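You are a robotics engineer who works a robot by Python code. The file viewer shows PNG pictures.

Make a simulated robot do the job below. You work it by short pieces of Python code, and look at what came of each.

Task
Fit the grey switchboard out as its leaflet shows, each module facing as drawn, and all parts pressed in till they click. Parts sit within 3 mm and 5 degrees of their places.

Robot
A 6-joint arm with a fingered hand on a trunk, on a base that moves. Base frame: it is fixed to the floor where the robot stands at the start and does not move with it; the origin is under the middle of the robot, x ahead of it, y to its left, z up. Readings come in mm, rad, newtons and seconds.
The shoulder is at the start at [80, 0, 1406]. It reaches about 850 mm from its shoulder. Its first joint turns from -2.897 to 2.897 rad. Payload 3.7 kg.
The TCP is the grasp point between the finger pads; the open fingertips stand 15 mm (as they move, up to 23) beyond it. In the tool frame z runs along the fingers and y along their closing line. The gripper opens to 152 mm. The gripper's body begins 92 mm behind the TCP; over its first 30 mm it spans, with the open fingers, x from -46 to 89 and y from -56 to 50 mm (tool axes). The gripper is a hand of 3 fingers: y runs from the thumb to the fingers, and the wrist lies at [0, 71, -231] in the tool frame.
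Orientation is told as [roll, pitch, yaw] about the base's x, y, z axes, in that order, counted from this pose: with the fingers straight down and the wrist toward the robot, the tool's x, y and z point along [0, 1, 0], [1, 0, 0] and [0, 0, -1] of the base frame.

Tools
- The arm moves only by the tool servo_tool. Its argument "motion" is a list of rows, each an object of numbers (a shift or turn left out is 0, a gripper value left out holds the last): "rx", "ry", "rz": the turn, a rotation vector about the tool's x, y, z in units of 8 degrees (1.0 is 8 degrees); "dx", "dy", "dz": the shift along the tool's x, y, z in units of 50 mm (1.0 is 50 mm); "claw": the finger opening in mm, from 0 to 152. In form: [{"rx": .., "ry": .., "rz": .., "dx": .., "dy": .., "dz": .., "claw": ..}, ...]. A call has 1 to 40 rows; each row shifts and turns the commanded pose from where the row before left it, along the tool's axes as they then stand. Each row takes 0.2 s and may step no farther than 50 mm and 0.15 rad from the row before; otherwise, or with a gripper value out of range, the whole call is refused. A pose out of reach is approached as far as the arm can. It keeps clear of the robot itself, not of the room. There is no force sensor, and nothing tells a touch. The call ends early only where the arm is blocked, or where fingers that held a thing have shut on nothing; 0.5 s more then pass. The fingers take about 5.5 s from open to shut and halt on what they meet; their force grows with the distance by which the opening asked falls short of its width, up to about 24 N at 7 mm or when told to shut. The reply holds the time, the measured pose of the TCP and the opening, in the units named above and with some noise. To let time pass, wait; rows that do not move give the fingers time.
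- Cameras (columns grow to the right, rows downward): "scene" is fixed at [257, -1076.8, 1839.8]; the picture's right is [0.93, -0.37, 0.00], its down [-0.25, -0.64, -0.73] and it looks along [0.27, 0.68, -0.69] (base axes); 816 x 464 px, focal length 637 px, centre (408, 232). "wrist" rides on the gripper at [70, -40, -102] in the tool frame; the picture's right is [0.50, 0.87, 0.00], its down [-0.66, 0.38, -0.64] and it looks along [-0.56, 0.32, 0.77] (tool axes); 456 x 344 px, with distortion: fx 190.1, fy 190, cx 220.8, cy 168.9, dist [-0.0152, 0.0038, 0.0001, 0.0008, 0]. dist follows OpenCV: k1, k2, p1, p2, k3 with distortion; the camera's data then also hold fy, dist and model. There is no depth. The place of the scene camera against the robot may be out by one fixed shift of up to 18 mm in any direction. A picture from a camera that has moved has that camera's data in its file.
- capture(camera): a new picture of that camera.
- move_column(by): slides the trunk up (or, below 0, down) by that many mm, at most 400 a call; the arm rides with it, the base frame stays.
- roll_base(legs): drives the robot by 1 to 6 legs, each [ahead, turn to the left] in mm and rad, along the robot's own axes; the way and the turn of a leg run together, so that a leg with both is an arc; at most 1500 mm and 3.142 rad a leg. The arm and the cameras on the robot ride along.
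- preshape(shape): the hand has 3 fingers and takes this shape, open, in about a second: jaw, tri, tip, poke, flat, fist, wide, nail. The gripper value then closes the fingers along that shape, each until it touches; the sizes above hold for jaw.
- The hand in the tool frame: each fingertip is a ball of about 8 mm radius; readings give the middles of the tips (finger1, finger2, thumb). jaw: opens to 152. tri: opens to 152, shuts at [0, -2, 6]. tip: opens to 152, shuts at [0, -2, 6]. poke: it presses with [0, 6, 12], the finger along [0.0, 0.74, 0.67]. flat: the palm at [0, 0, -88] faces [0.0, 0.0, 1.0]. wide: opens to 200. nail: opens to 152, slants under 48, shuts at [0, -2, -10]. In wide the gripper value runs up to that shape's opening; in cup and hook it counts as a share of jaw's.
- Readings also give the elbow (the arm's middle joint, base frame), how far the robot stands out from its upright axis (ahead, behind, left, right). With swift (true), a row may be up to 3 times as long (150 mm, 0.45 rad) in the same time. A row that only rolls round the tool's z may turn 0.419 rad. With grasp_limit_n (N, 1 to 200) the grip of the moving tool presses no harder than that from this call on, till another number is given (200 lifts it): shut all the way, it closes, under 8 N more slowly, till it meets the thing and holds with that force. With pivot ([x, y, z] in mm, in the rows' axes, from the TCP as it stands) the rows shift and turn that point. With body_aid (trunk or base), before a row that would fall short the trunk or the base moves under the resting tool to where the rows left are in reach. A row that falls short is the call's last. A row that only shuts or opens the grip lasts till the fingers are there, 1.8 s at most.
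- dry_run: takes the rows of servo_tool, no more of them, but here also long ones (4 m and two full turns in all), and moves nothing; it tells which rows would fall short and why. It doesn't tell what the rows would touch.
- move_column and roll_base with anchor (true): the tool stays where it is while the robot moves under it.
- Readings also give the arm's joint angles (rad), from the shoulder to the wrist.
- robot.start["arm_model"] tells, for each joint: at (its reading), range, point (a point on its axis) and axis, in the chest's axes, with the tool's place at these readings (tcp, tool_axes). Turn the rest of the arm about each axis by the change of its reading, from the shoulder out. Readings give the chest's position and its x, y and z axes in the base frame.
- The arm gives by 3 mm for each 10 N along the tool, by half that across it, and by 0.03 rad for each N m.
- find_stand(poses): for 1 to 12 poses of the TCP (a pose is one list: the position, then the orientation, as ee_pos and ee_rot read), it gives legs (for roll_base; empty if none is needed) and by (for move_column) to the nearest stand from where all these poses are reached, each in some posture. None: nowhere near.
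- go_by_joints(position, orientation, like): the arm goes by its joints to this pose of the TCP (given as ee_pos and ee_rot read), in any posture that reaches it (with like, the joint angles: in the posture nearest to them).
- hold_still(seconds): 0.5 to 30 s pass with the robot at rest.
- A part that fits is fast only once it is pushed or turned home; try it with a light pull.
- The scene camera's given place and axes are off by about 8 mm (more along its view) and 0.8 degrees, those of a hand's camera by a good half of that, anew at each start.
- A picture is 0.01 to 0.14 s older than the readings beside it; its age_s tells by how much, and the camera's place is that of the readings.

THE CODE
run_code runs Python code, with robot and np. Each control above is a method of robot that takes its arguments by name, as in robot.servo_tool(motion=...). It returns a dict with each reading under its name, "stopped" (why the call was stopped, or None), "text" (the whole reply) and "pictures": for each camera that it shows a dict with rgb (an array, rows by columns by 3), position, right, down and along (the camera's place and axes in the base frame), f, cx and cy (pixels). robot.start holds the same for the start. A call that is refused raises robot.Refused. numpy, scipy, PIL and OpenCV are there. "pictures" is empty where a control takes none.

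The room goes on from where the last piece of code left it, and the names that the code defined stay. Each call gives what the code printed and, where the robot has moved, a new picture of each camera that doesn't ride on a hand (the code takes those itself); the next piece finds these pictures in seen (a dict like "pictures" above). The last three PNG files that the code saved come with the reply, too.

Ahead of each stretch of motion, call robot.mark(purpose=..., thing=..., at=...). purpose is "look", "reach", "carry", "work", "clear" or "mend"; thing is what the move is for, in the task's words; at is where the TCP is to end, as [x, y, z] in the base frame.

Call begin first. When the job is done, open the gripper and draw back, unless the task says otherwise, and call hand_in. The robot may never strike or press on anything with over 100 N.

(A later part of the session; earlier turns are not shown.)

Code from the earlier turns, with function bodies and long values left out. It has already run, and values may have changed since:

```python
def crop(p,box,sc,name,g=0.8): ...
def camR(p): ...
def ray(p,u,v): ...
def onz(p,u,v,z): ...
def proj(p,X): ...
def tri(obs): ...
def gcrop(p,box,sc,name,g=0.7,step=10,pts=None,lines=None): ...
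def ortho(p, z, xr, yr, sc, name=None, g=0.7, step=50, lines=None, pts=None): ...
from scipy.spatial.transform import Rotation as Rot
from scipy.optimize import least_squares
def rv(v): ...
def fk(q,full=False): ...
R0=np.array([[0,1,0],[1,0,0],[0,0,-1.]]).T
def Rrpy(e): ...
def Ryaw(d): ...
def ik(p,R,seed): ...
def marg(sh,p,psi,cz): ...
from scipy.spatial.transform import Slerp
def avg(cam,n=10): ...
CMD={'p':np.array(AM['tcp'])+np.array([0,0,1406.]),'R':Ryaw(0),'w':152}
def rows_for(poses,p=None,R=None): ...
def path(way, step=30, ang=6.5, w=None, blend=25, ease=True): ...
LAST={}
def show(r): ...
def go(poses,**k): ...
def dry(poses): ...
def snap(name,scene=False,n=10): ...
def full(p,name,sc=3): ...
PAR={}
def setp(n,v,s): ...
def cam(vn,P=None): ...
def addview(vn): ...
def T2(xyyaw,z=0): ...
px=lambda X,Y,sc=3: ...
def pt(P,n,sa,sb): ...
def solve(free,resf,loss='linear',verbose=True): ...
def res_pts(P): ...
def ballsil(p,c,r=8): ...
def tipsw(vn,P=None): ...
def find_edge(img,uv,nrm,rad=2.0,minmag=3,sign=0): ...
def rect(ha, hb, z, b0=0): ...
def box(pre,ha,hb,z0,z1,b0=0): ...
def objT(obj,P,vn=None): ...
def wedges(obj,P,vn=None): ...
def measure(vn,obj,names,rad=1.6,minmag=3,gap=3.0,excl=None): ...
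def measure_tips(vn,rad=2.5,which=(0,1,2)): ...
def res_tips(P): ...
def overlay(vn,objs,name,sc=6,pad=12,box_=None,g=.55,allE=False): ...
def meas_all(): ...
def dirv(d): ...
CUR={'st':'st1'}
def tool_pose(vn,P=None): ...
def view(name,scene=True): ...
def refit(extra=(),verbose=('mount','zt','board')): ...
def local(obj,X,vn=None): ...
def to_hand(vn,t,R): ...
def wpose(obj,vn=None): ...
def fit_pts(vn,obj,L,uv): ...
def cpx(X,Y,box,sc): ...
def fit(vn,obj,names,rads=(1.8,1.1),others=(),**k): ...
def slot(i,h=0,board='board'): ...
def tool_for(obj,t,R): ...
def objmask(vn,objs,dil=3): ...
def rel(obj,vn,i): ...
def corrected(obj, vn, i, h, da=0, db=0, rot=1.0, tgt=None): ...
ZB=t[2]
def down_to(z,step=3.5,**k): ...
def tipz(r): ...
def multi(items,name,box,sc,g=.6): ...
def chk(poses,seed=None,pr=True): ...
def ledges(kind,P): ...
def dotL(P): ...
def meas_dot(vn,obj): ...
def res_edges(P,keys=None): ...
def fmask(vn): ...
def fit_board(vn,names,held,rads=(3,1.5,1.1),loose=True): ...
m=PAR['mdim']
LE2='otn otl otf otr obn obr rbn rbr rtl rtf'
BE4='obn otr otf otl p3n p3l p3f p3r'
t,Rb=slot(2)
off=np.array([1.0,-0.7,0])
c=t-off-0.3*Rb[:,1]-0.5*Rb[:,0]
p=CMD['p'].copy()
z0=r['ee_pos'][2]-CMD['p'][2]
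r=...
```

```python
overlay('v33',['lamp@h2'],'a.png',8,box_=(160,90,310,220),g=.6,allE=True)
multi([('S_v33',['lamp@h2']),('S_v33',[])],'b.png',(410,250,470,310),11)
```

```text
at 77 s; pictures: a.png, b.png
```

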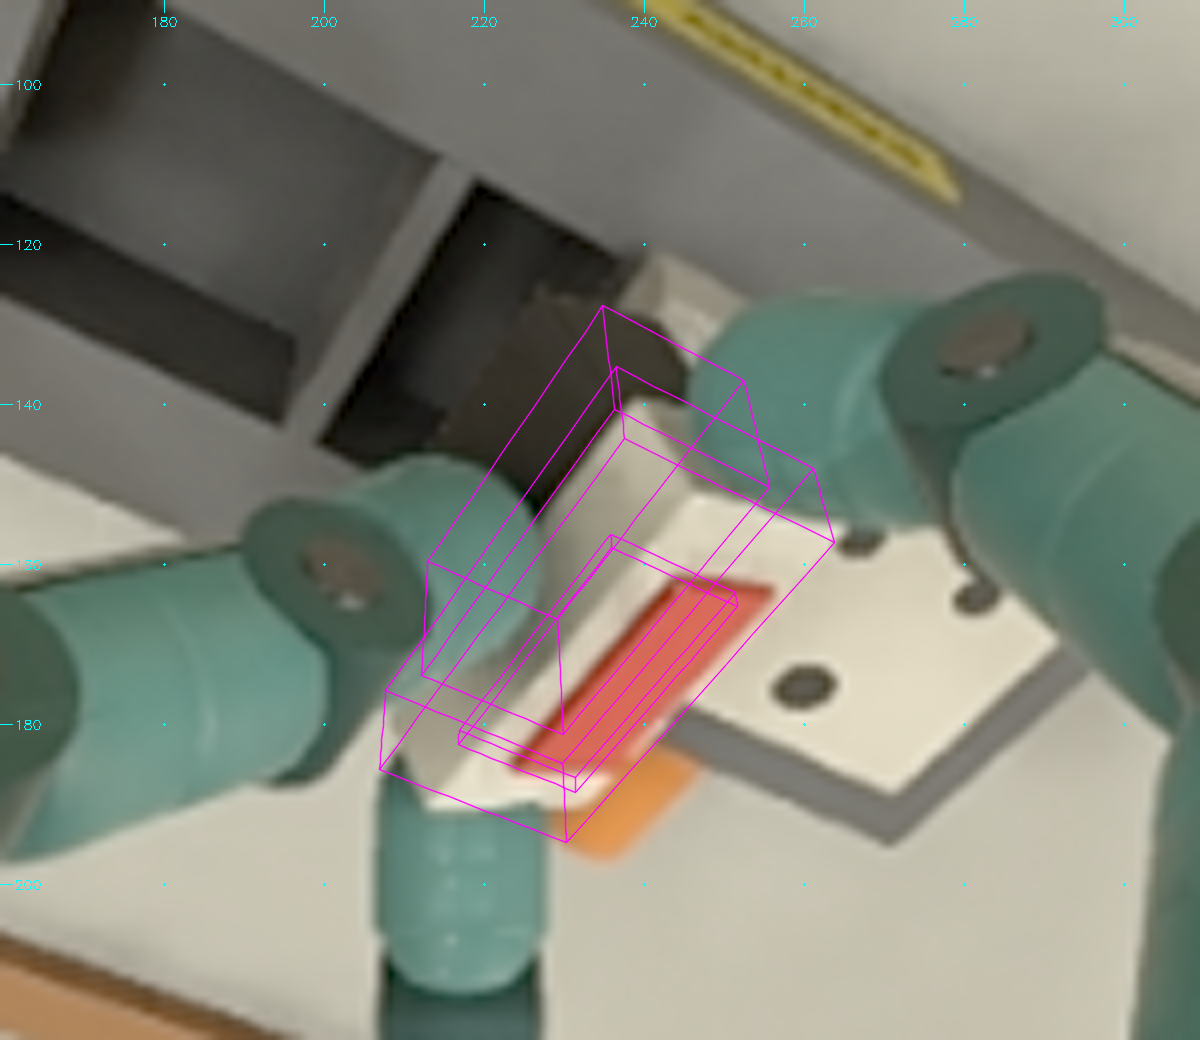

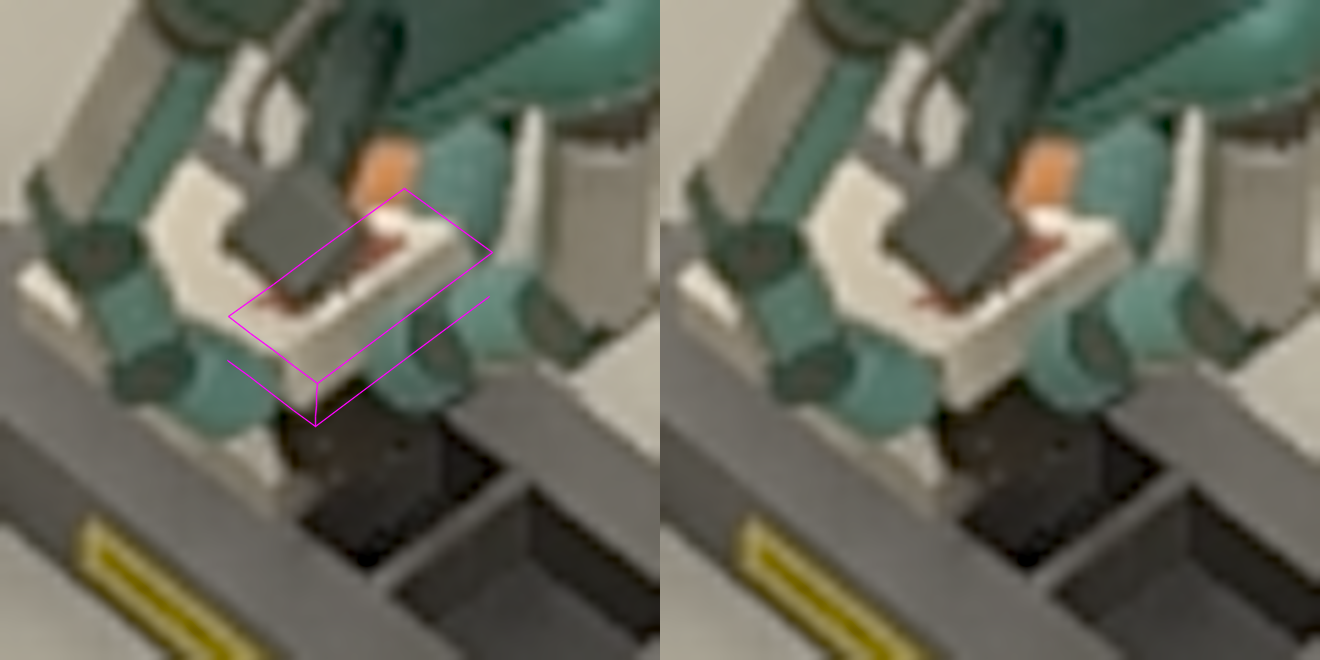

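```python
setp('lamp@h3',PAR['lamp@h2']+[-10,0,3,-25,0,0],[10,1,10,20,3,1.5]); bx=(160,90); l=PAR['lens']
fit_pts('v33','lamp@h3',[(-m[0]/2,-m[2]/2,m[3]),(m[0]/2,-m[2]/2,m[3]),(-m[0]/2,-m[2]/2,m[3]-m[4]),(-m[5]/2,-m[7]/2,0),(-l[0],-l[1],m[3]),(l[0],-l[1],m[3]),(-l[0],l[1],m[3]+1)],[cpx(*q,bx,8) for q in [(692,492),(428,811),(628,400),(540,285),(675,577),(508,768),(776,590)]])
LE3='otf otr obn obr rbn rbr rtl rtf kbn kvnl otn'
fit('v33','lamp@h3',LE3,rads=(1.5,1.),gap=2)
fit_board('v33','obn otr otf otl p3n p3l p3f p3r p2r p2n',['lamp@h3','socket@w','switch@s'],rads=(2.2,1.1))
rel('lamp@h3','v33',2); print('tips in lamp frame',local('lamp@h3',tipsw('v33'),'v33'))
E=wedges('lamp@h3',PAR,'v33'); print('bottom corners',(np.vstack([E['kbn'],E['kbf']])-t)@Rb); print('true-cmd',tool_pose('v33')[0]-CMD['p'])
overlay('v33',['lamp@h3'],'a.png',10,box_=(190,110,290,210),g=.45)
tp,TR=corrected('lamp@h3','v33',2,6); print(tp,Rot.from_matrix(TR@R0.T).as_euler('xyz',degrees=True))
ps=path([(tp,TR)],step=10,ang=5); chk(ps); print(robot.dry_run(motion=rows_for(ps))['text'])
```

```text
lamp@h3 [  4.81  -0.1  -29.37 -28.03   0.64 -91.2 ] +- [0.34 0.23 0.39 0.41 0.26 0.34]
rms 0.7730025687857587 {'otf': 1, 'otr': 24, 'obn': 1, 'obr': 7, 'rbn': 5, 'rbr': 14, 'rtl': 13, 'rtf': 5, 'kbn': 7, 'kvnl': 2, 'otn': 1}
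t_v33 [-1.36  0.64 -0.82  0.06  0.04  0.03] +- [0.12 0.09 0.12 0.08 0.1  0.06]
board rms 0.2237893736085065
lamp@h3 in slot frame: a,b,z [-1.96  4.55 17.05] rpy [-27.95   0.38  -1.15]
tips in lamp frame [[-28.79  -2.52  26.01]
 [ 27.07  -0.68  27.59]
 [ -0.45 -17.44  19.11]]
bottom corners [[-20.63  -2.69  21.21]
 [-20.37  12.53  13.14]
 [ 16.7   11.78  12.89]
 [ 16.45  -3.43  20.97]]
true-cmd [-0.58 -1.33 -1.02]
[ 639.88 -346.82  911.25] [ -0.93 -27.94 112.89]
5:34 5:33 5:31 5:30 5:30 6:28 6:28
every row is in reach
fingertips at the last pose, as now bent (base frame): [[608.0, -343.0, 914.0], [660.0, -322.0, 914.0], [640.0, -347.0, 907.0]]
at 77 s; pictures: scene, a.png
```

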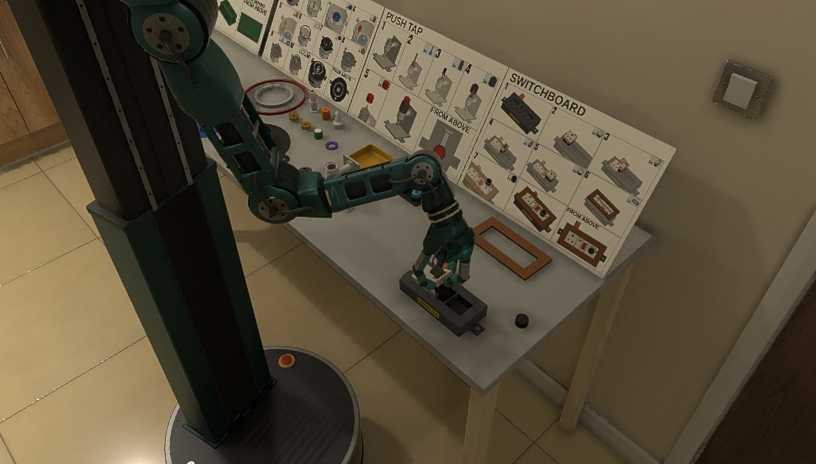

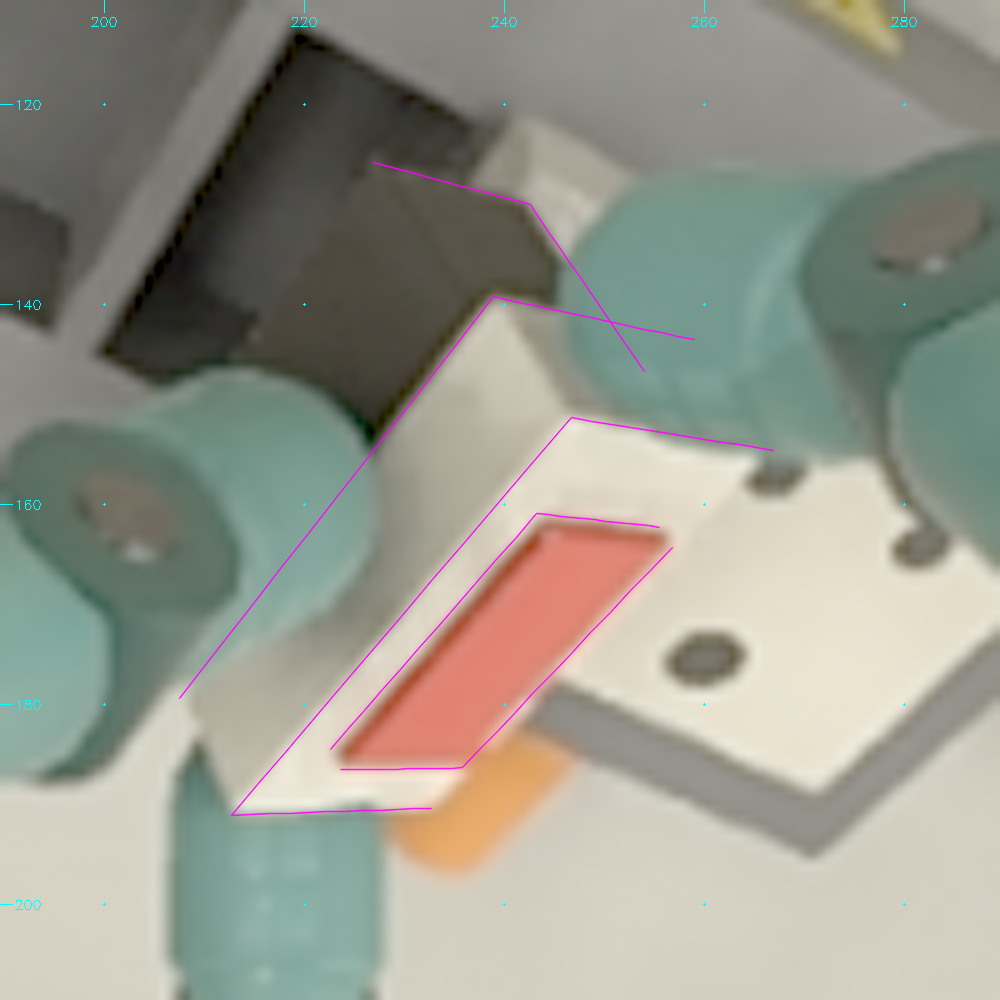

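```python
def obj_path(obj,vn,i,keys):
    # keys: (a,b,z, share of the remaining tilt)
    o,R=wpose(obj,vn); t,Rb=slot(i); w=Rot.from_matrix(R@Rb.T).as_rotvec()
    return [corrected(obj,vn,i,0,tgt=(t+Rb@np.array(k[:3]),rv(w*k[3])@Rb))+(None,) for k in keys]
ps=obj_path('lamp@h3','v33',2,[(-1.6,2.5,18,.93),(-1,.5,17.5,.76),(-.5,-.5,16,.57),(0,-.8,14,.38),(0,-.8,12,.2),(0,-.6,10,.07),(0,-.4,8.5,0)])
robot.mark(purpose='mend',thing='red lamp module',at=(ps[-1][0]-[0,0,16]).tolist())
r=go(ps); v=view('v35')
overlay('v35',['lamp@h3','board'],'a.png',6,box_=(110,20,330,220),g=.5)
```

```text
t 79.1 stop None pos [641.2, -346.6, 912.9] cmd [ 640.02 -347.19  913.75] rot [ -0.92 -28.07 112.87] w 23.2 tips [[28.2, 15.4, 4.9], [-27.7, 16.6, 5.0], [0.2, -1.6, 4.3]] q [-0.389, 0.494, 0.0, 1.168, -0.108, -1.484, -2.512] chest [218.1, -88.8, 1446.3]
at 79 s; pictures: scene, a.png
```

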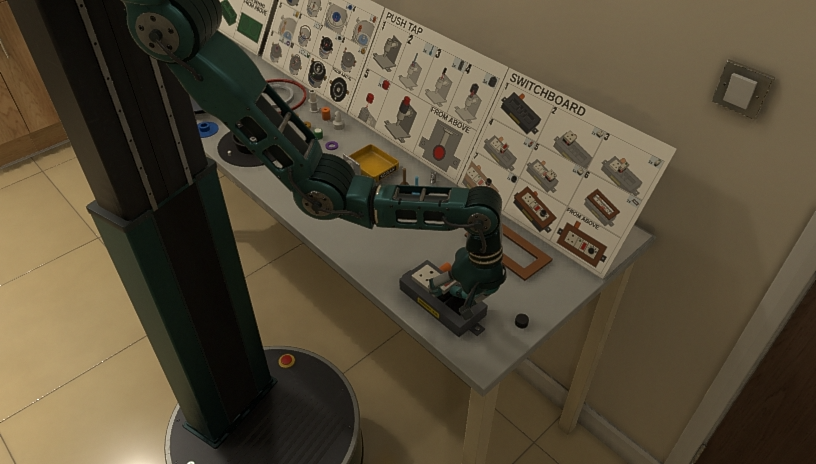

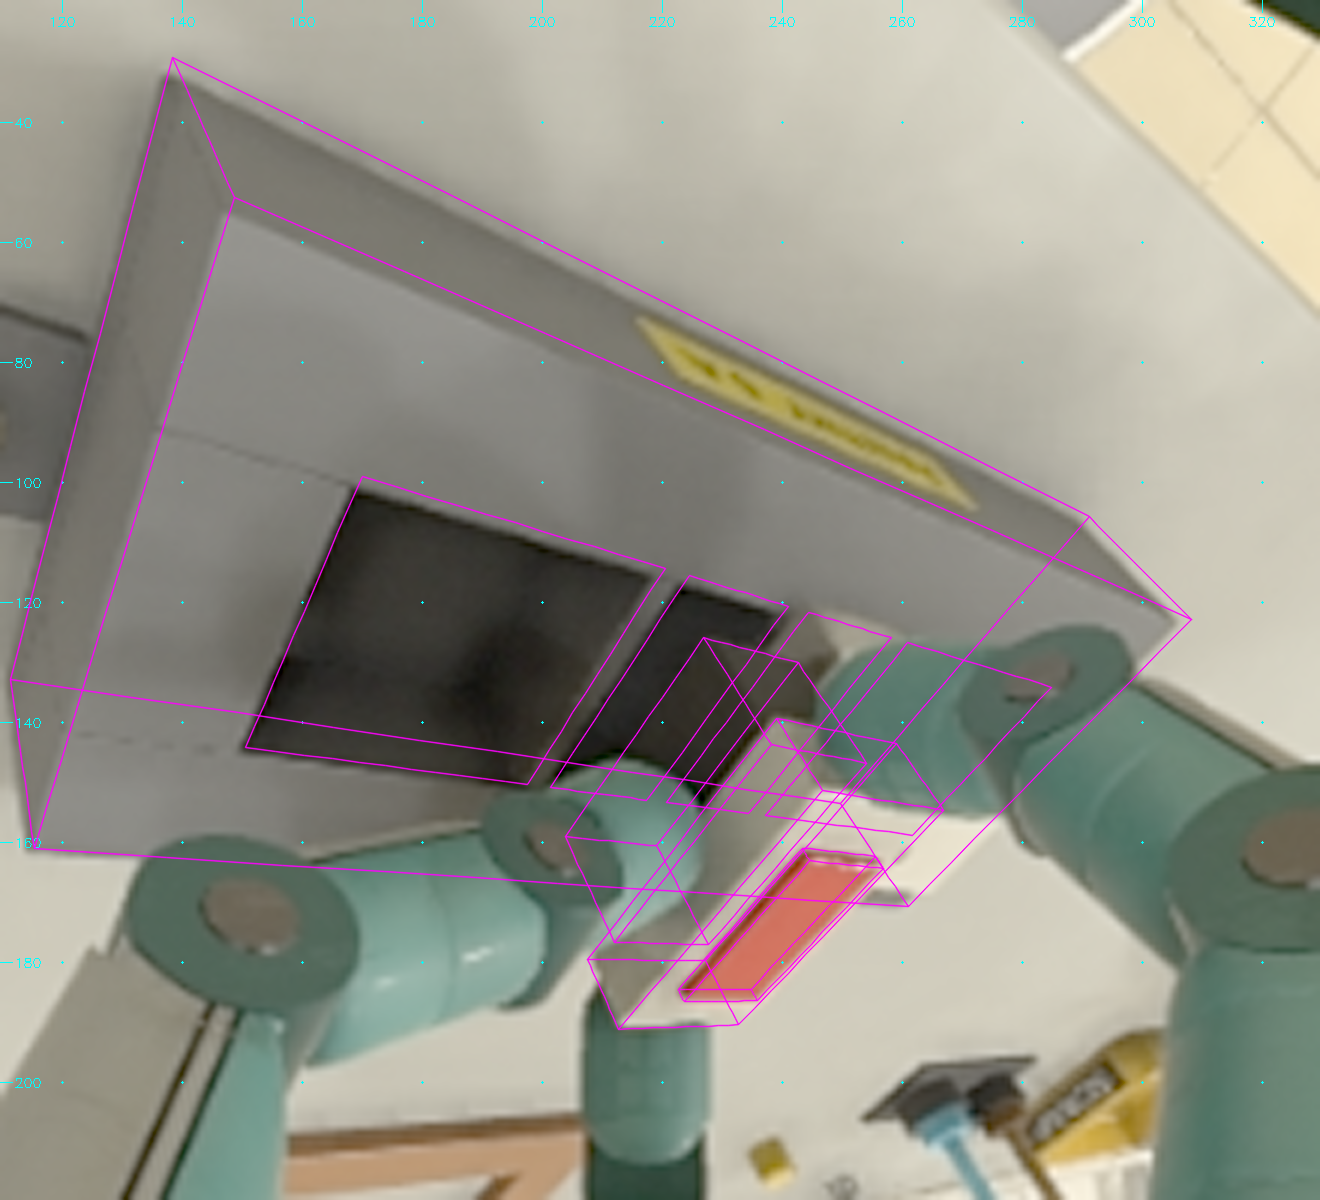

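```python
BE5='obn otn otr obr p3n p3l p3f p3r p2r p2n'
fit_board('v35',BE5,['lamp@h3','socket@w','switch@s'],rads=(3,1.5,1.1))
x0=PAR['lamp@h3'].copy(); setp('lamp@h3',x0,[1.5,.6,1.5,3,.8,.8])
fit('v35','lamp@h3','otf otr obn obr rbn rbr rtl rtf otn otl:0.5:1 ovnr',rads=(1.,),gap=2); print('change',PAR['lamp@h3']-x0); rel('lamp@h3','v35',2)
print('true-cmd',tool_pose('v35')[0]-CMD['p']); print('tips in lamp frame',local('lamp@h3',tipsw('v35'),'v35'))
tp,Rt=tool_pose('v35'); p=cam('v35')
for uv in [(203.5,161),(151.5,172),(131.5,170),(169,177)]:
    o,d=ray(p,*uv); o_=Rt.T@(o-tp); d_=Rt.T@d; X=o_+d_*(10-o_[0])/d_[0]; print(X,(Rt@X+tp-t)@Rb)
overlay('v35',['lamp@h3','board'],'a.png',10,box_=(185,100,285,200),g=.35)
```

```text
t_v35 [-1.52 -0.33  0.62  0.2   0.06  0.04] +- [0.07 0.08 0.11 0.09 0.09 0.05]
board rms 0.32432636301543455
lamp@h3 [  4.55  -0.2  -29.43 -28.18   0.52 -91.44] +- [0.34 0.37 0.45 0.4  0.33 0.23]
rms 0.6719214575316965 {'otf': 1, 'otr': 24, 'obn': 1, 'obr': 8, 'rbn': 5, 'rbr': 14, 'rtl': 13, 'rtf': 5, 'otn': 1, 'otl': 10, 'ovnr': 5}
change [-0.25 -0.09 -0.06 -0.14 -0.12 -0.23]
lamp@h3 in slot frame: a,b,z [ 0.78 -0.59  9.2 ] rpy [ 0.12  0.32 -0.25]
true-cmd [ 0.21 -1.13 -0.23]
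tips in lamp frame [[-28.88  -2.53  26.17]
 [ 26.97  -0.43  27.76]
 [ -0.47 -17.3   19.24]]
[ 10.   -14.12 -16.32] [ -9.36 -38.85  40.48]
[ 10.   -38.48 -40.41] [ -9.06 -71.73  50.15]
[ 10.   -46.31 -43.66] [ -8.93 -80.16  49.3 ]
[ 10.   -30.36 -39.28] [ -9.2  -64.04  53.  ]
at 79 s; pictures: a.png
```

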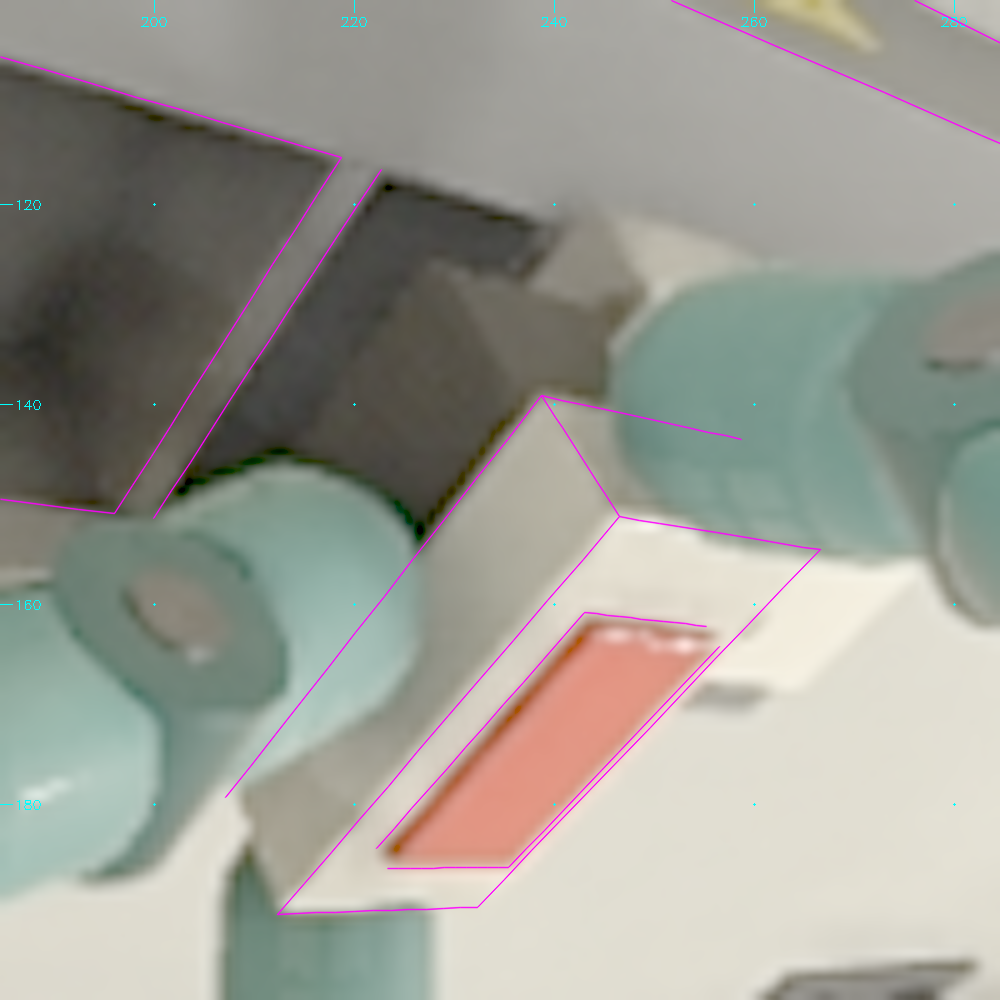

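```python
LE4='otf otr obn obr rbn rbr rtl rtf otn otl:0.5:1 ovnr'
fit('v35','lamp@h3',LE4+' kbr kbn kvnr',rads=(1.,),gap=2,minmag=1); rel('lamp@h3','v35',2)
tp,TR=corrected('lamp@h3','v35',2,1.6,rot=0)
r=go(path([(tp,TR)],step=4)); v=view('v36')
BE6='obn otn otr obr p3n p3l p3f p3r'
fit_board('v36',BE6,['lamp@h3','socket@w','switch@s'],rads=(3,1.5,1.1))
fit('v36','lamp@h3',LE4,rads=(1.,),gap=2,others=[('v35','lamp@h3')]); rel('lamp@h3','v36',2); print('true-cmd',tool_pose('v36')[0]-CMD['p'])
overlay('v36',['lamp@h3','board'],'a.png',10,box_=(185,100,285,200),g=.35)
```

```text
lamp@h3 [  5.08   0.05 -29.62 -27.13   0.87 -91.26] +- [0.16 0.18 0.25 0.24 0.21 0.21]
rms 0.7404773610634207 {'otf': 1, 'otr': 24, 'obn': 1, 'obr': 8, 'rbn': 5, 'rbr': 14, 'rtl': 14, 'rtf': 5, 'otn': 2, 'otl': 10, 'ovnr': 5, 'kbr': 9, 'kbn': 7, 'kvnr': 2}
lamp@h3 in slot frame: a,b,z [ 0.52 -0.04  9.28] rpy [1.17 0.54 0.07]
t 80.0 stop None pos [640.6, -348.0, 905.6] cmd [ 639.52 -347.35  906.07] rot [ -0.92 -28.02 112.87] w 21.9 tips [[28.2, 15.4, 4.9], [-27.7, 16.6, 5.0], [0.2, -1.6, 4.3]] q [-0.389, 0.496, 0.0, 1.133, -0.11, -1.452, -2.508] chest [218.1, -89.0, 1446.3]
t_v36 [-0.83  0.43  0.03  0.26  0.11  0.06] +- [0.06 0.09 0.14 0.09 0.09 0.05]
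board rms 0.356955317717457
lamp@h3 [  5.05   0.04 -29.6  -26.86   0.82 -91.43] +- [0.15 0.17 0.21 0.2  0.19 0.16]
rms 0.7784593289202406 {'otr': 19, 'obn': 1, 'obr': 7, 'rbn': 5, 'rbr': 14, 'rtl': 14, 'rtf': 5, 'otn': 1, 'otl': 10, 'ovnr': 5}
lamp@h3 in slot frame: a,b,z [ 0.36 -0.7   1.39] rpy [ 1.46  0.6  -0.08]
true-cmd [ 0.8  -1.61 -0.44]
at 80 s; pictures: scene, a.png
```

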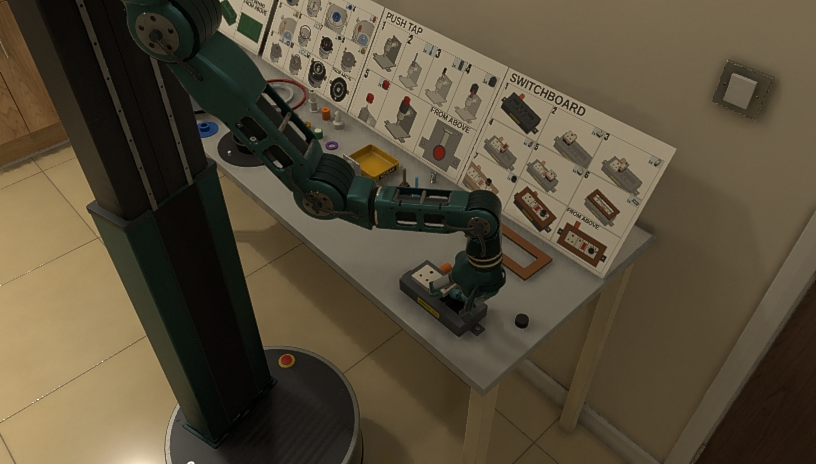

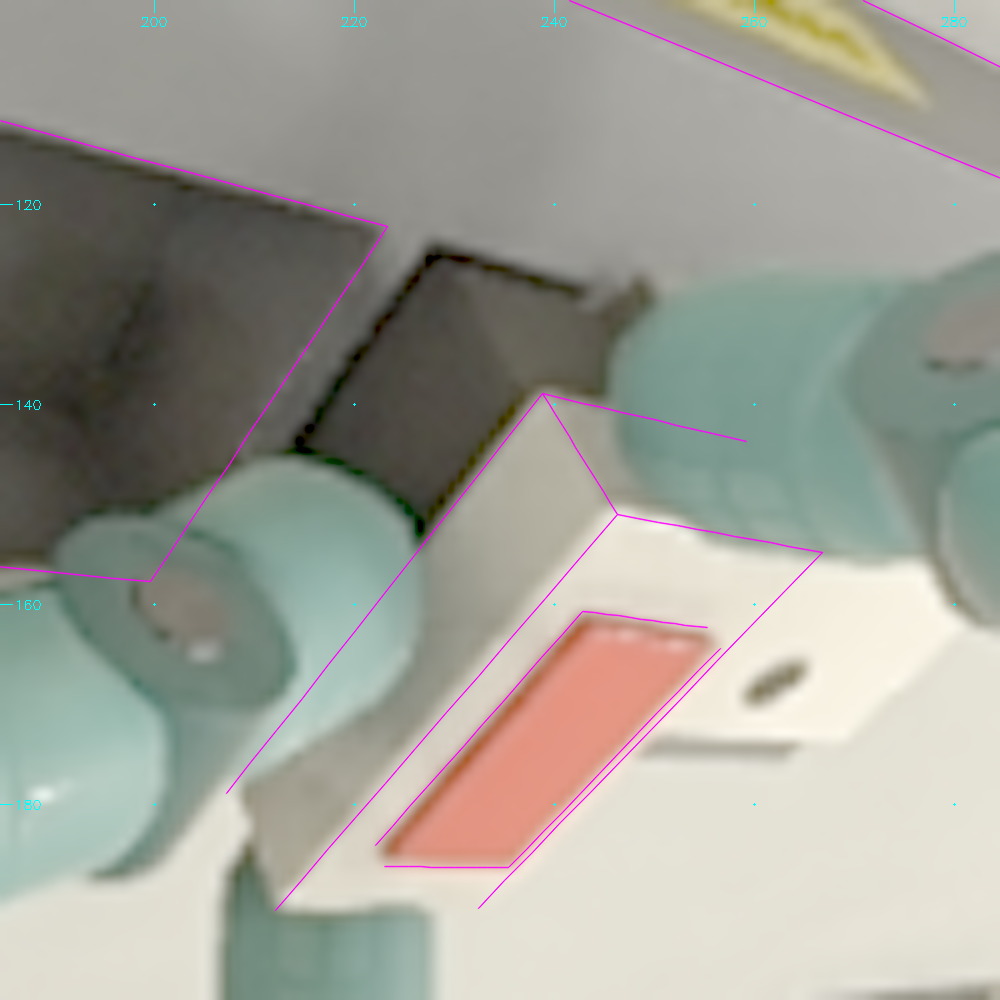

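```python
ps=obj_path('lamp@h3','v36',2,[(0.1,0.0,0.6,.7),(0.1,0.0,-1.2,.6),(0.1,0,-4,.6),(0.1,-.2,-7.5,.7),(0.1,-.3,-11,.7)])
r=go(ps); v=view('v37')
fit_board('v37',BE6,['lamp@h3','socket@w','switch@s'],rads=(3,1.5,1.1))
setp('lamp@h4',PAR['lamp@h3'],[1.5,.6,1.5,3,.8,.8])
fit('v37','lamp@h4',LE4,rads=(1.6,1.),gap=2); rel('lamp@h4','v37',2); print('true-cmd',tool_pose('v37')[0]-CMD['p'],'tips',(tipsw('v37')-t)@Rb)
overlay('v37',['lamp@h4','board'],'a.png',10,box_=(185,100,285,200),g=.35)
```

```text
t 81.5 stop None pos [639.6, -348.7, 896.1] cmd [ 639.01 -346.93  893.82] rot [ -1.15 -27.33 112.87] w 23.0 tips [[28.2, 15.4, 4.9], [-27.7, 16.6, 5.0], [0.2, -1.6, 4.3]] q [-0.391, 0.49, 0.0, 1.103, -0.117, -1.408, -2.503] chest [217.7, -88.7, 1446.3]
t_v37 [-0.35  0.66 -0.27  0.17  0.17  0.16] +- [0.07 0.12 0.23 0.09 0.1  0.06]
board rms 0.2973502170663891
lamp@h4 [  6.05  -0.32 -29.95 -25.31   0.56 -91.25] +- [0.33 0.36 0.43 0.39 0.31 0.22]
rms 0.6954968050640361 {'otf': 2, 'otr': 24, 'obn': 1, 'obr': 8, 'rbn': 5, 'rbr': 14, 'rtl': 11, 'rtf': 5, 'otn': 2, 'otl': 9, 'ovnr': 4}
lamp@h4 in slot frame: a,b,z [ 0.1  -0.2  -8.48] rpy [ 2.26  0.15 -0.06]
true-cmd [ 0.79 -2.5   2.01] tips [[-28.8   -3.9   17.58]
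 [ 27.07  -2.01  18.96]
 [ -0.47 -18.86  10.71]]
at 82 s; pictures: scene, a.png
```

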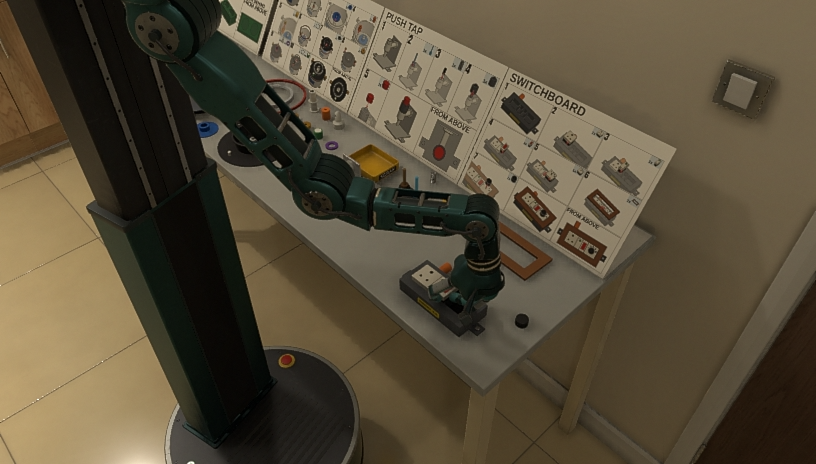

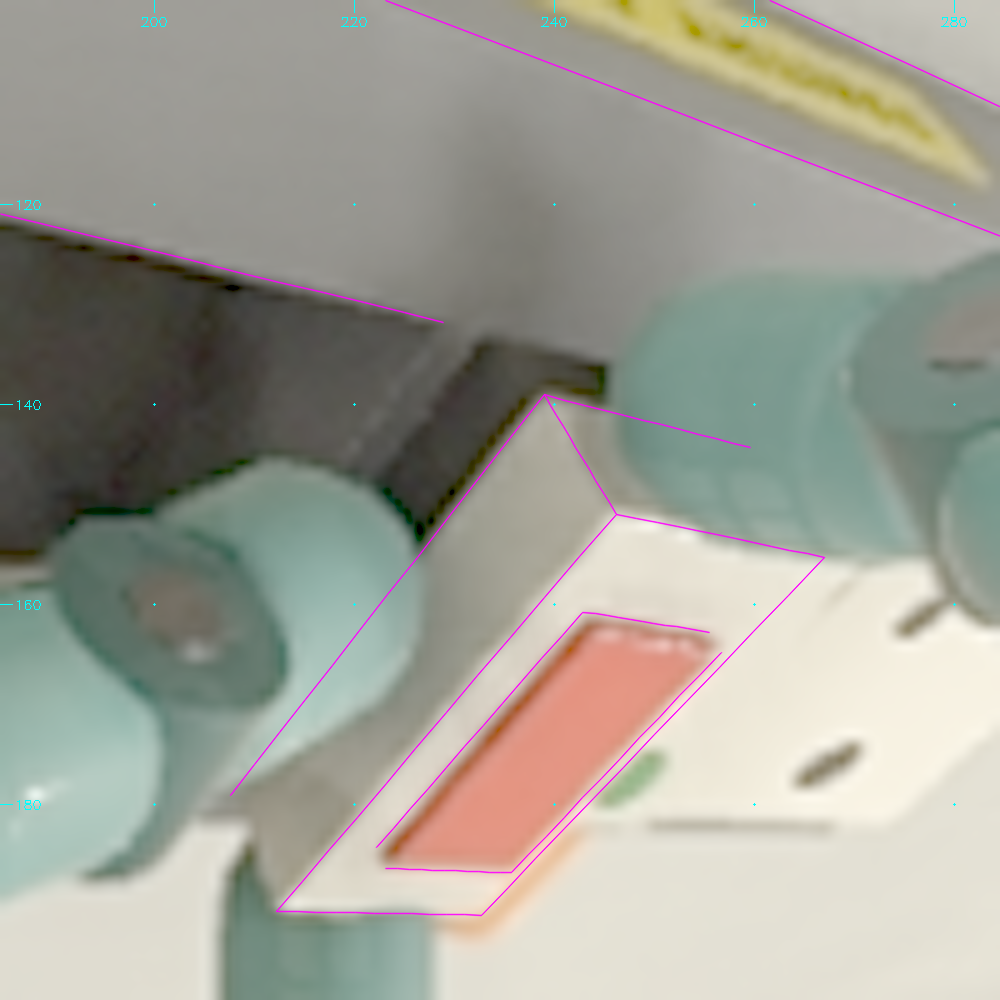

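```python
piv=np.array([0,16,6.3]); P0=CMD['p']+CMD['R']@piv; sl=Slerp([0,1],Rot.from_matrix([CMD['R'],Ryaw(112.3)]))
ps=[]
for s in (.1,.28,.48,.68,.88,1):
    R=sl(s).as_matrix(); ps.append((P0+[0,0,1.0*s]-R@piv,R,32 if s>.2 else None))
r=go(ps,grasp_limit_n=5); v=view('v38')
r=go([(CMD['p'],CMD['R'],76)]); v=view('v39')
multi([('v38',[]),('v39',[])],'a.png',(170,100,290,210),6)
```

```text
t 83.2 stop None pos [639.9, -346.5, 903.7] cmd [ 638.51 -345.94  902.92] rot [ -0.11   0.   112.13] w 37.8 tips [[30.4, 17.9, 6.2], [-29.5, 16.4, 5.3], [0.4, -16.5, 5.1]] q [-0.585, 0.211, 0.0, 1.546, -0.515, -1.281, -2.286] chest [218.0, -88.8, 1446.3]
t 84.7 stop None pos [639.9, -346.6, 903.6] cmd [ 638.51 -345.94  902.92] rot [  0.17   0.   112.24] w 78.4 tips [[42.5, 24.8, 6.0], [-42.2, 24.2, 6.0], [0.6, -46.3, 6.0]] q [-0.586, 0.213, 0.0, 1.543, -0.518, -1.283, -2.286] chest [218.1, -88.9, 1446.3]
at 85 s; pictures: scene, a.png
```

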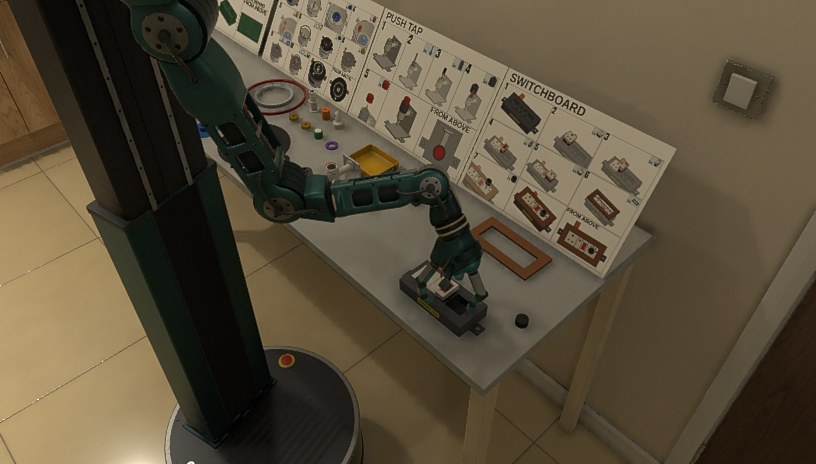

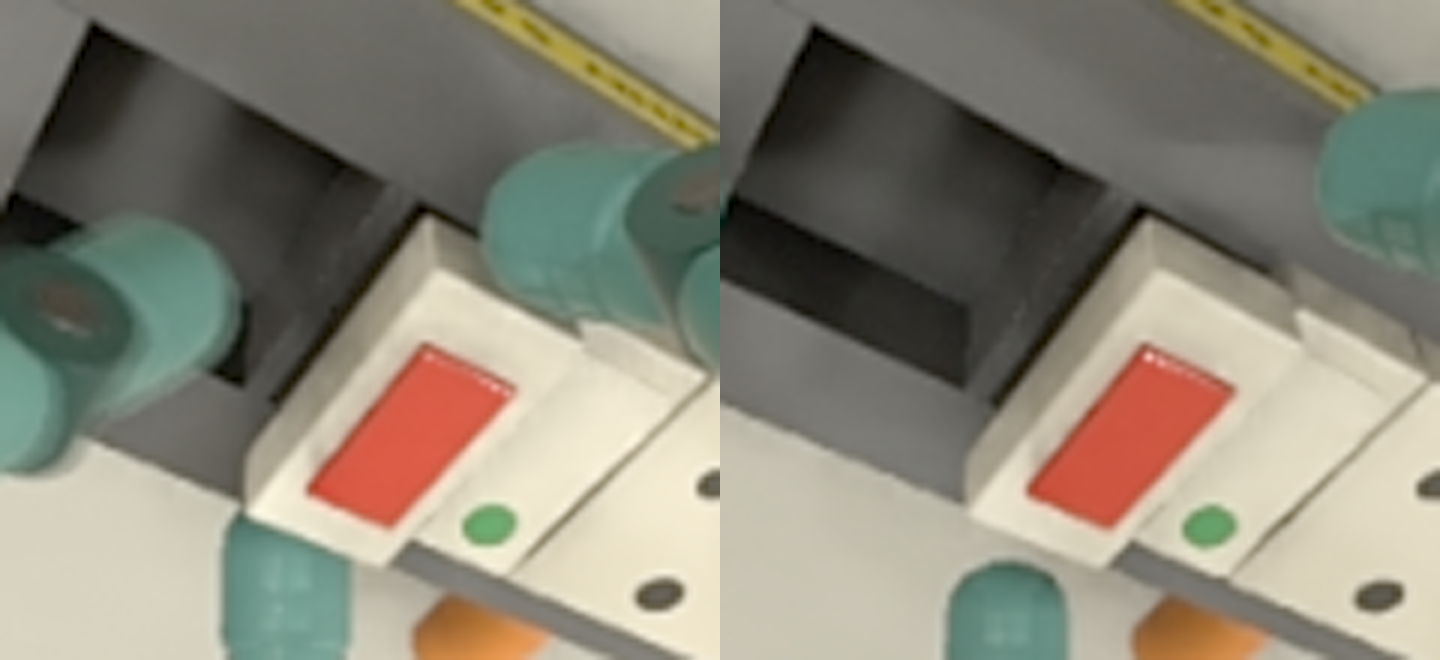

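```python
setp('lamp@w',np.r_[t+[0,0,-8.8],0,0,21.7],[.7,.7,6,3,3,1])
fit_board('v39',BE4,['lamp@w','socket@w','switch@s'],rads=(2.2,1.1))
fit('v39','lamp@w',LE2,rads=(1.8,1.),gap=2); d,e=rel('lamp@w','v39',2); off=tool_pose('v39')[0]-CMD['p']; print('true-cmd',off)
c=t-off-0.5*Rb[:,1]-0.5*Rb[:,0]
robot.mark(purpose='work',thing='red lamp module',at=[t[0],t[1],ZB+30])
p=CMD['p'].copy()
r=go([(p+[0,0,13],CMD['R'],None),(np.r_[.5*p[:2]+.5*c[:2],925],CMD['R'],None),(np.r_[c[:2],928],Ryaw(111.7),0),(np.r_[c[:2],928],Ryaw(111.7),0)]+[(np.r_[c[:2],928],Ryaw(111.7),None)]*3,grasp_limit_n=14)
v=view('v40'); z0=r['ee_pos'][2]-CMD['p'][2]; print('free offset',z0)
multi([('S_v39',['lamp@w']),('S_v40',['lamp@w'])],'b.png',(418,265,468,315),11)
```

```text
t_v39 [-1.14  0.92 -0.19  0.01  0.01  0.14] +- [0.1  0.06 0.13 0.08 0.11 0.08]
board rms 0.27029075115811413
lamp@w [ 633.37 -331.06  870.12   -1.4    -0.41   21.7 ] +- [0.21 0.27 0.24 0.35 0.27 0.21]
rms 0.30068415065010806 {'otn': 13, 'otl': 23, 'otf': 11, 'otr': 25, 'obn': 12, 'obr': 24, 'rbn': 7, 'rbr': 14, 'rtl': 14, 'rtf': 6}
lamp@w in slot frame: a,b,z [  0.48   0.02 -10.45] rpy [-1.4  -0.41 -0.01]
true-cmd [ 0.8  -1.13  0.49]
t 86.6 stop None pos [633.1, -330.3, 928.2] cmd [ 631.85 -330.78  928.  ] rot [  0.11   0.11 111.78] w 38.5 tips [[26.6, 14.2, 6.1], [-25.9, 14.8, 5.9], [-0.2, -24.3, 5.9]] q [-0.623, 0.188, 0.0, 1.672, -0.525, -1.393, -2.3] chest [218.1, -88.9, 1446.3]
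free offset 0.20000000000004547
at 87 s; pictures: scene, b.png
```

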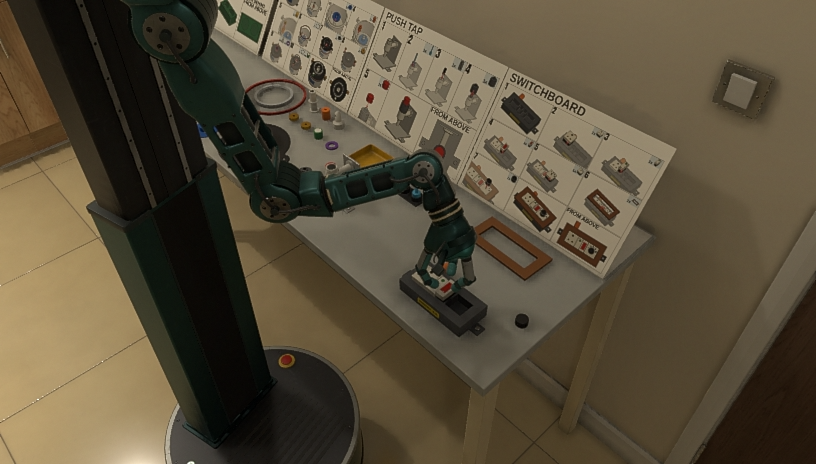

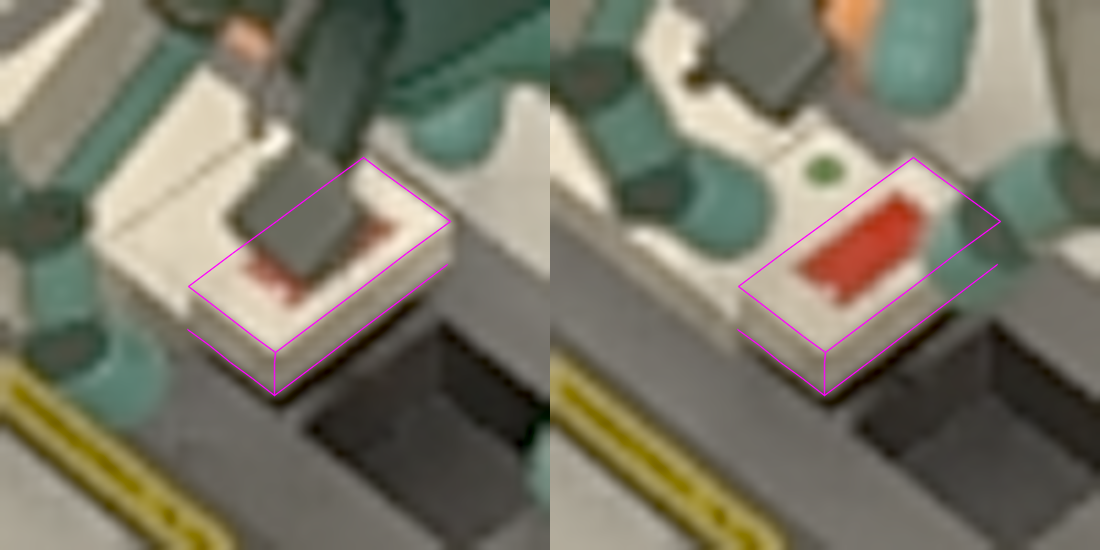

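```python
r=down_to(924.5,3.5)
if r['width']<4:
    r=down_to(900.5,3.0); print('tips over board',tipz(r)-ZB,'give',r['ee_pos'][2]-CMD['p'][2]-z0); v=view('v41')
    multi([('S_v41',['lamp@s']),('S_v41',[])],'b.png',(418,265,468,315),11)
```

```text
t 88.4 stop None pos [633.5, -333.0, 925.5] cmd [ 631.85 -330.78  924.5 ] rot [  0.11   0.11 111.78] w 0.1 tips [[7.2, 5.2, 7.5], [-7.5, 4.2, 7.9], [-0.2, -5.2, 6.6]] q [-0.623, 0.188, 0.0, 1.663, -0.527, -1.384, -2.295] chest [218.1, -88.9, 1446.3]
t 90.2 stop None pos [635.1, -331.1, 910.8] cmd [ 631.85 -330.78  900.5 ] rot [ -0.29   0.46 111.73] w 0.6 tips [[7.7, 4.0, 6.3], [-8.0, 3.7, 6.3], [0.7, -5.7, 5.8]] q [-0.621, 0.185, 0.0, 1.604, -0.534, -1.323, -2.26] chest [215.0, -86.1, 1445.8]
tips over board [23.86 23.94 24.47] give 10.099999999999909
at 90 s; pictures: scene, b.png
```

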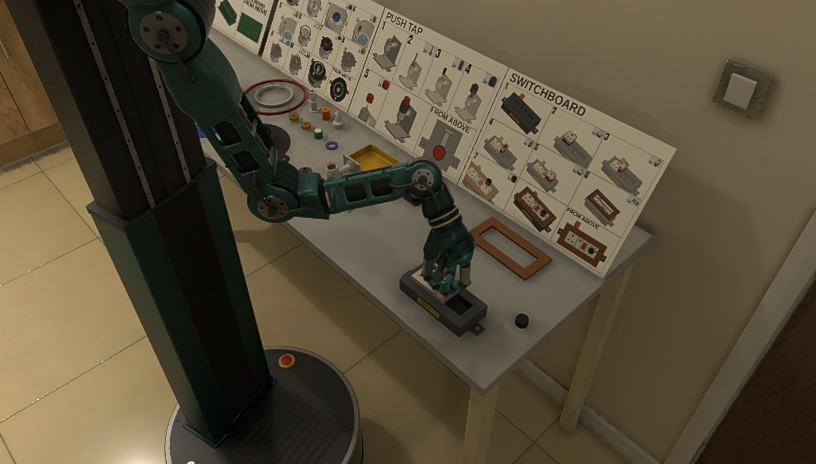

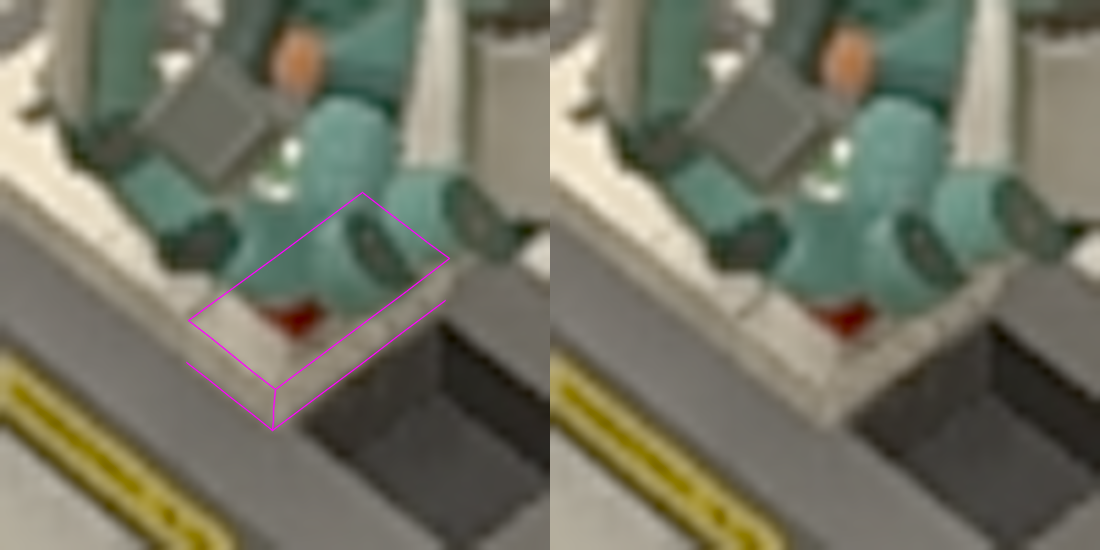

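```python
Sc=cam('S'); zt=PAR['zt'][0]
print('cabinet foot',onz(Sc,30,160,0),onz(Sc,125,128,0))
def circ(c,r,z,n=60): th=np.linspace(0,2*np.pi,n); return np.stack([c[0]+r*np.cos(th),c[1]+r*np.sin(th),np.full(n,z)],1)
rimS=[(156.5,71),(226,63),(190,50.5),(192,85)]; rim3=[px(1310,990),px(1200,1020),px(1200,979)]; rim15=[px(1192,930)]
def f(x):
    r=[]
    for p,pts in ((Sc,rimS),(cam('v3'),rim3),(cam('v15'),rim15)):
        uv=proj(p,circ(x[:2],x[2],x[3],720)); r+=[np.linalg.norm(uv-q,axis=1).min() for q in pts]
    return r
so=least_squares(f,[290,640,95,955],diff_step=1e-3); print(so.x,so.fun); POT=so.x
gcrop(Sc,(140,35,270,135),9,'a.png',lines=[proj(Sc,circ(POT[:2],POT[2],POT[3])),proj(Sc,circ(POT[:2],POT[2],zt))])
rg=PAR['reg']; g=np.array([rg[0],rg[1]+3,881.5])-15*dirv(rg[2]+90)
for ang in (171.8,51.8): print('knuckle to pot wall',np.linalg.norm((g+78*dirv(ang))[:2]-POT[:2])-POT[2])
def after(legs):
    r=LAST['r']; x,y=218.1,-88.9
    x,y=BASE[:2]; h=BASE[2]
    for L,a in legs:
        ch=L*np.sinc(a/2/np.pi); x+=ch*np.cos(h+a/2); y+=ch*np.sin(h+a/2); h+=a
    return np.array([x,y,h]),np.array([x+80*np.cos(h),y+80*np.sin(h)])
BASE=np.array([218.1,-88.9,-0.9405])
for leg in ([-560,-.1],[-600,-.1],[-620,-.13]):
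    b,sh=after([leg]); print(leg,b,sh,np.linalg.norm(g[:2]-sh),marg(sh,g,111.8,1446),marg(sh,g+[0,0,85],111.8,1446))
```

```text
cabinet foot [-519.36 1813.67    0.  ] [ -84.38 1924.8     0.  ]
[283.64 618.3   93.68 954.44] [0.1  0.4  0.43 0.65 1.04 0.82 1.19 0.32]
knuckle to pot wall 12.316557593601829
knuckle to pot wall 45.42977665093794
[-560, -0.1] [-88.8  379.23  -1.04] [-48.34 310.22] 453.3613492170462 20.76207037330552 6.8232154397856615
[-600, -0.1] [-110.73  412.67   -1.04] [-70.26 343.66] 460.85836727665446 24.15492633204132 10.169929900435909
[-620, -0.13] [-113.78  434.28   -1.07] [-75.4  364.08] 459.1863614518272 25.059854399407687 11.265447747696918
at 90 s; pictures: a.png
```

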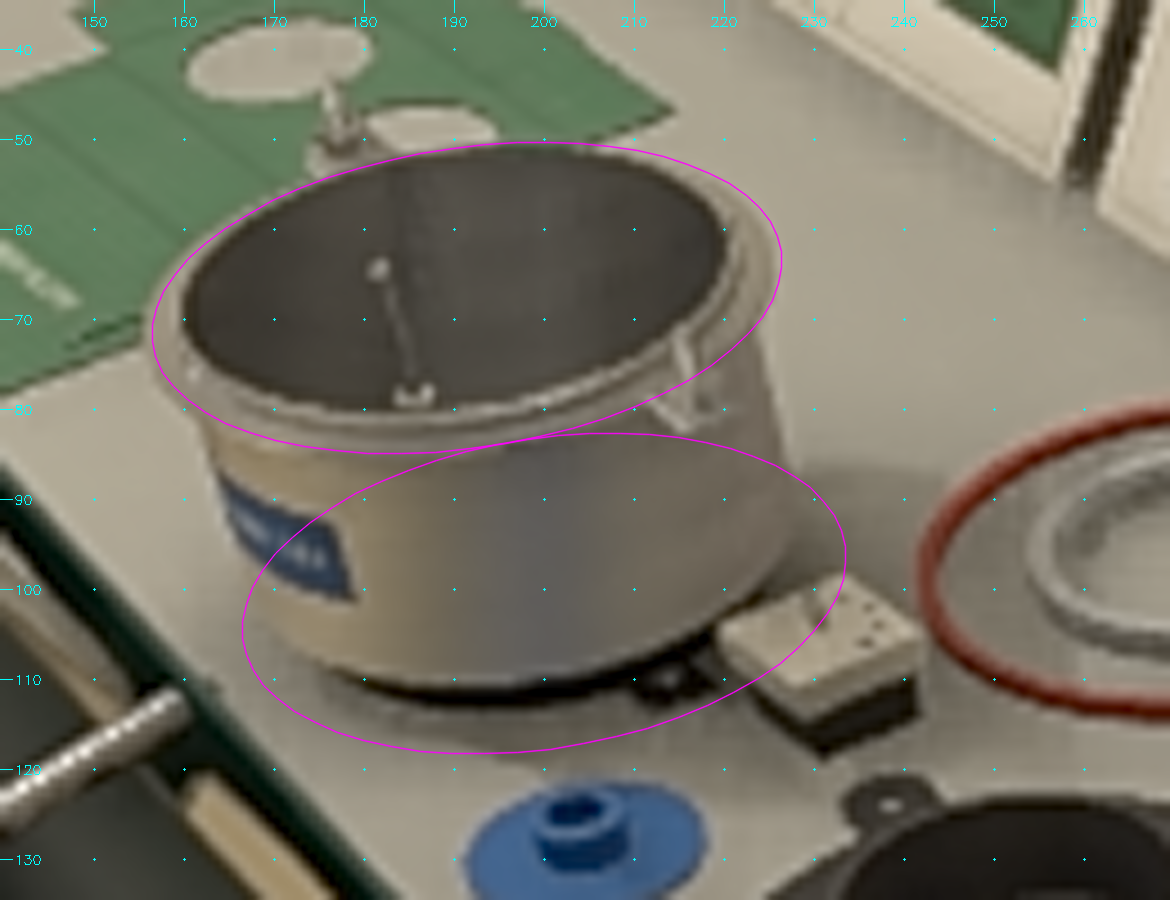

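```python
robot.mark(purpose='reach',thing='regulator module',at=g.tolist())
ps=path([((631.5,-330.5,945),111.7),((632,-285,990),122)],step=26,blend=22)
ps=[(p,R,64 if i>=2 else None) for i,(p,R,w) in enumerate(ps)]; chk(ps)
r=go(ps); v=view('v42')
r=robot.roll_base(legs=[[-590,-0.11]])
CMD['p']=np.array(r['ee_pos']); CMD['R']=Rrpy(r['ee_rot']); show(r); print(r['robot x, y, heading'],r['chest axes'][0])
setp('st3',[0,0,0,0],[1.5,1.5,.5,.15]); CUR['st']='st3'; v=view('v43')
multi([('S_v43',['lamp@s']),('S_v43',[])],'b.png',(405,255,465,315),11); full(v,'a.png')
```

```text
5:38 5:34 5:31 5:28 5:25 5:24
t 91.9 stop None pos [633.0, -286.1, 990.9] cmd [ 632. -285.  990.] rot [  0.06   0.17 121.93] w 65.7 tips [[35.0, 21.6, 6.5], [-35.7, 21.4, 6.5], [0.0, -41.1, 5.5]] q [-0.723, 0.176, 0.0, 1.937, -0.478, -1.58, -2.482] chest [218.9, -89.0, 1447.1]
t 95.4 stop None pos [284.7, 169.3, 990.7] cmd [284.7 169.3 990.7] rot [  0.06  -0.06 116.02] w 64.8 tips [[36.4, 20.1, 5.4], [-35.1, 19.9, 6.0], [0.0, -41.1, 5.5]] q [-0.721, 0.176, 0.0, 1.936, -0.476, -1.578, -2.482] chest [-105.4, 406.3, 1445.3]
[-104.7, 408.6, -1.042] [0.5041, -0.8636, -0.0012]
at 95 s; pictures: scene, b.png, a.png
```

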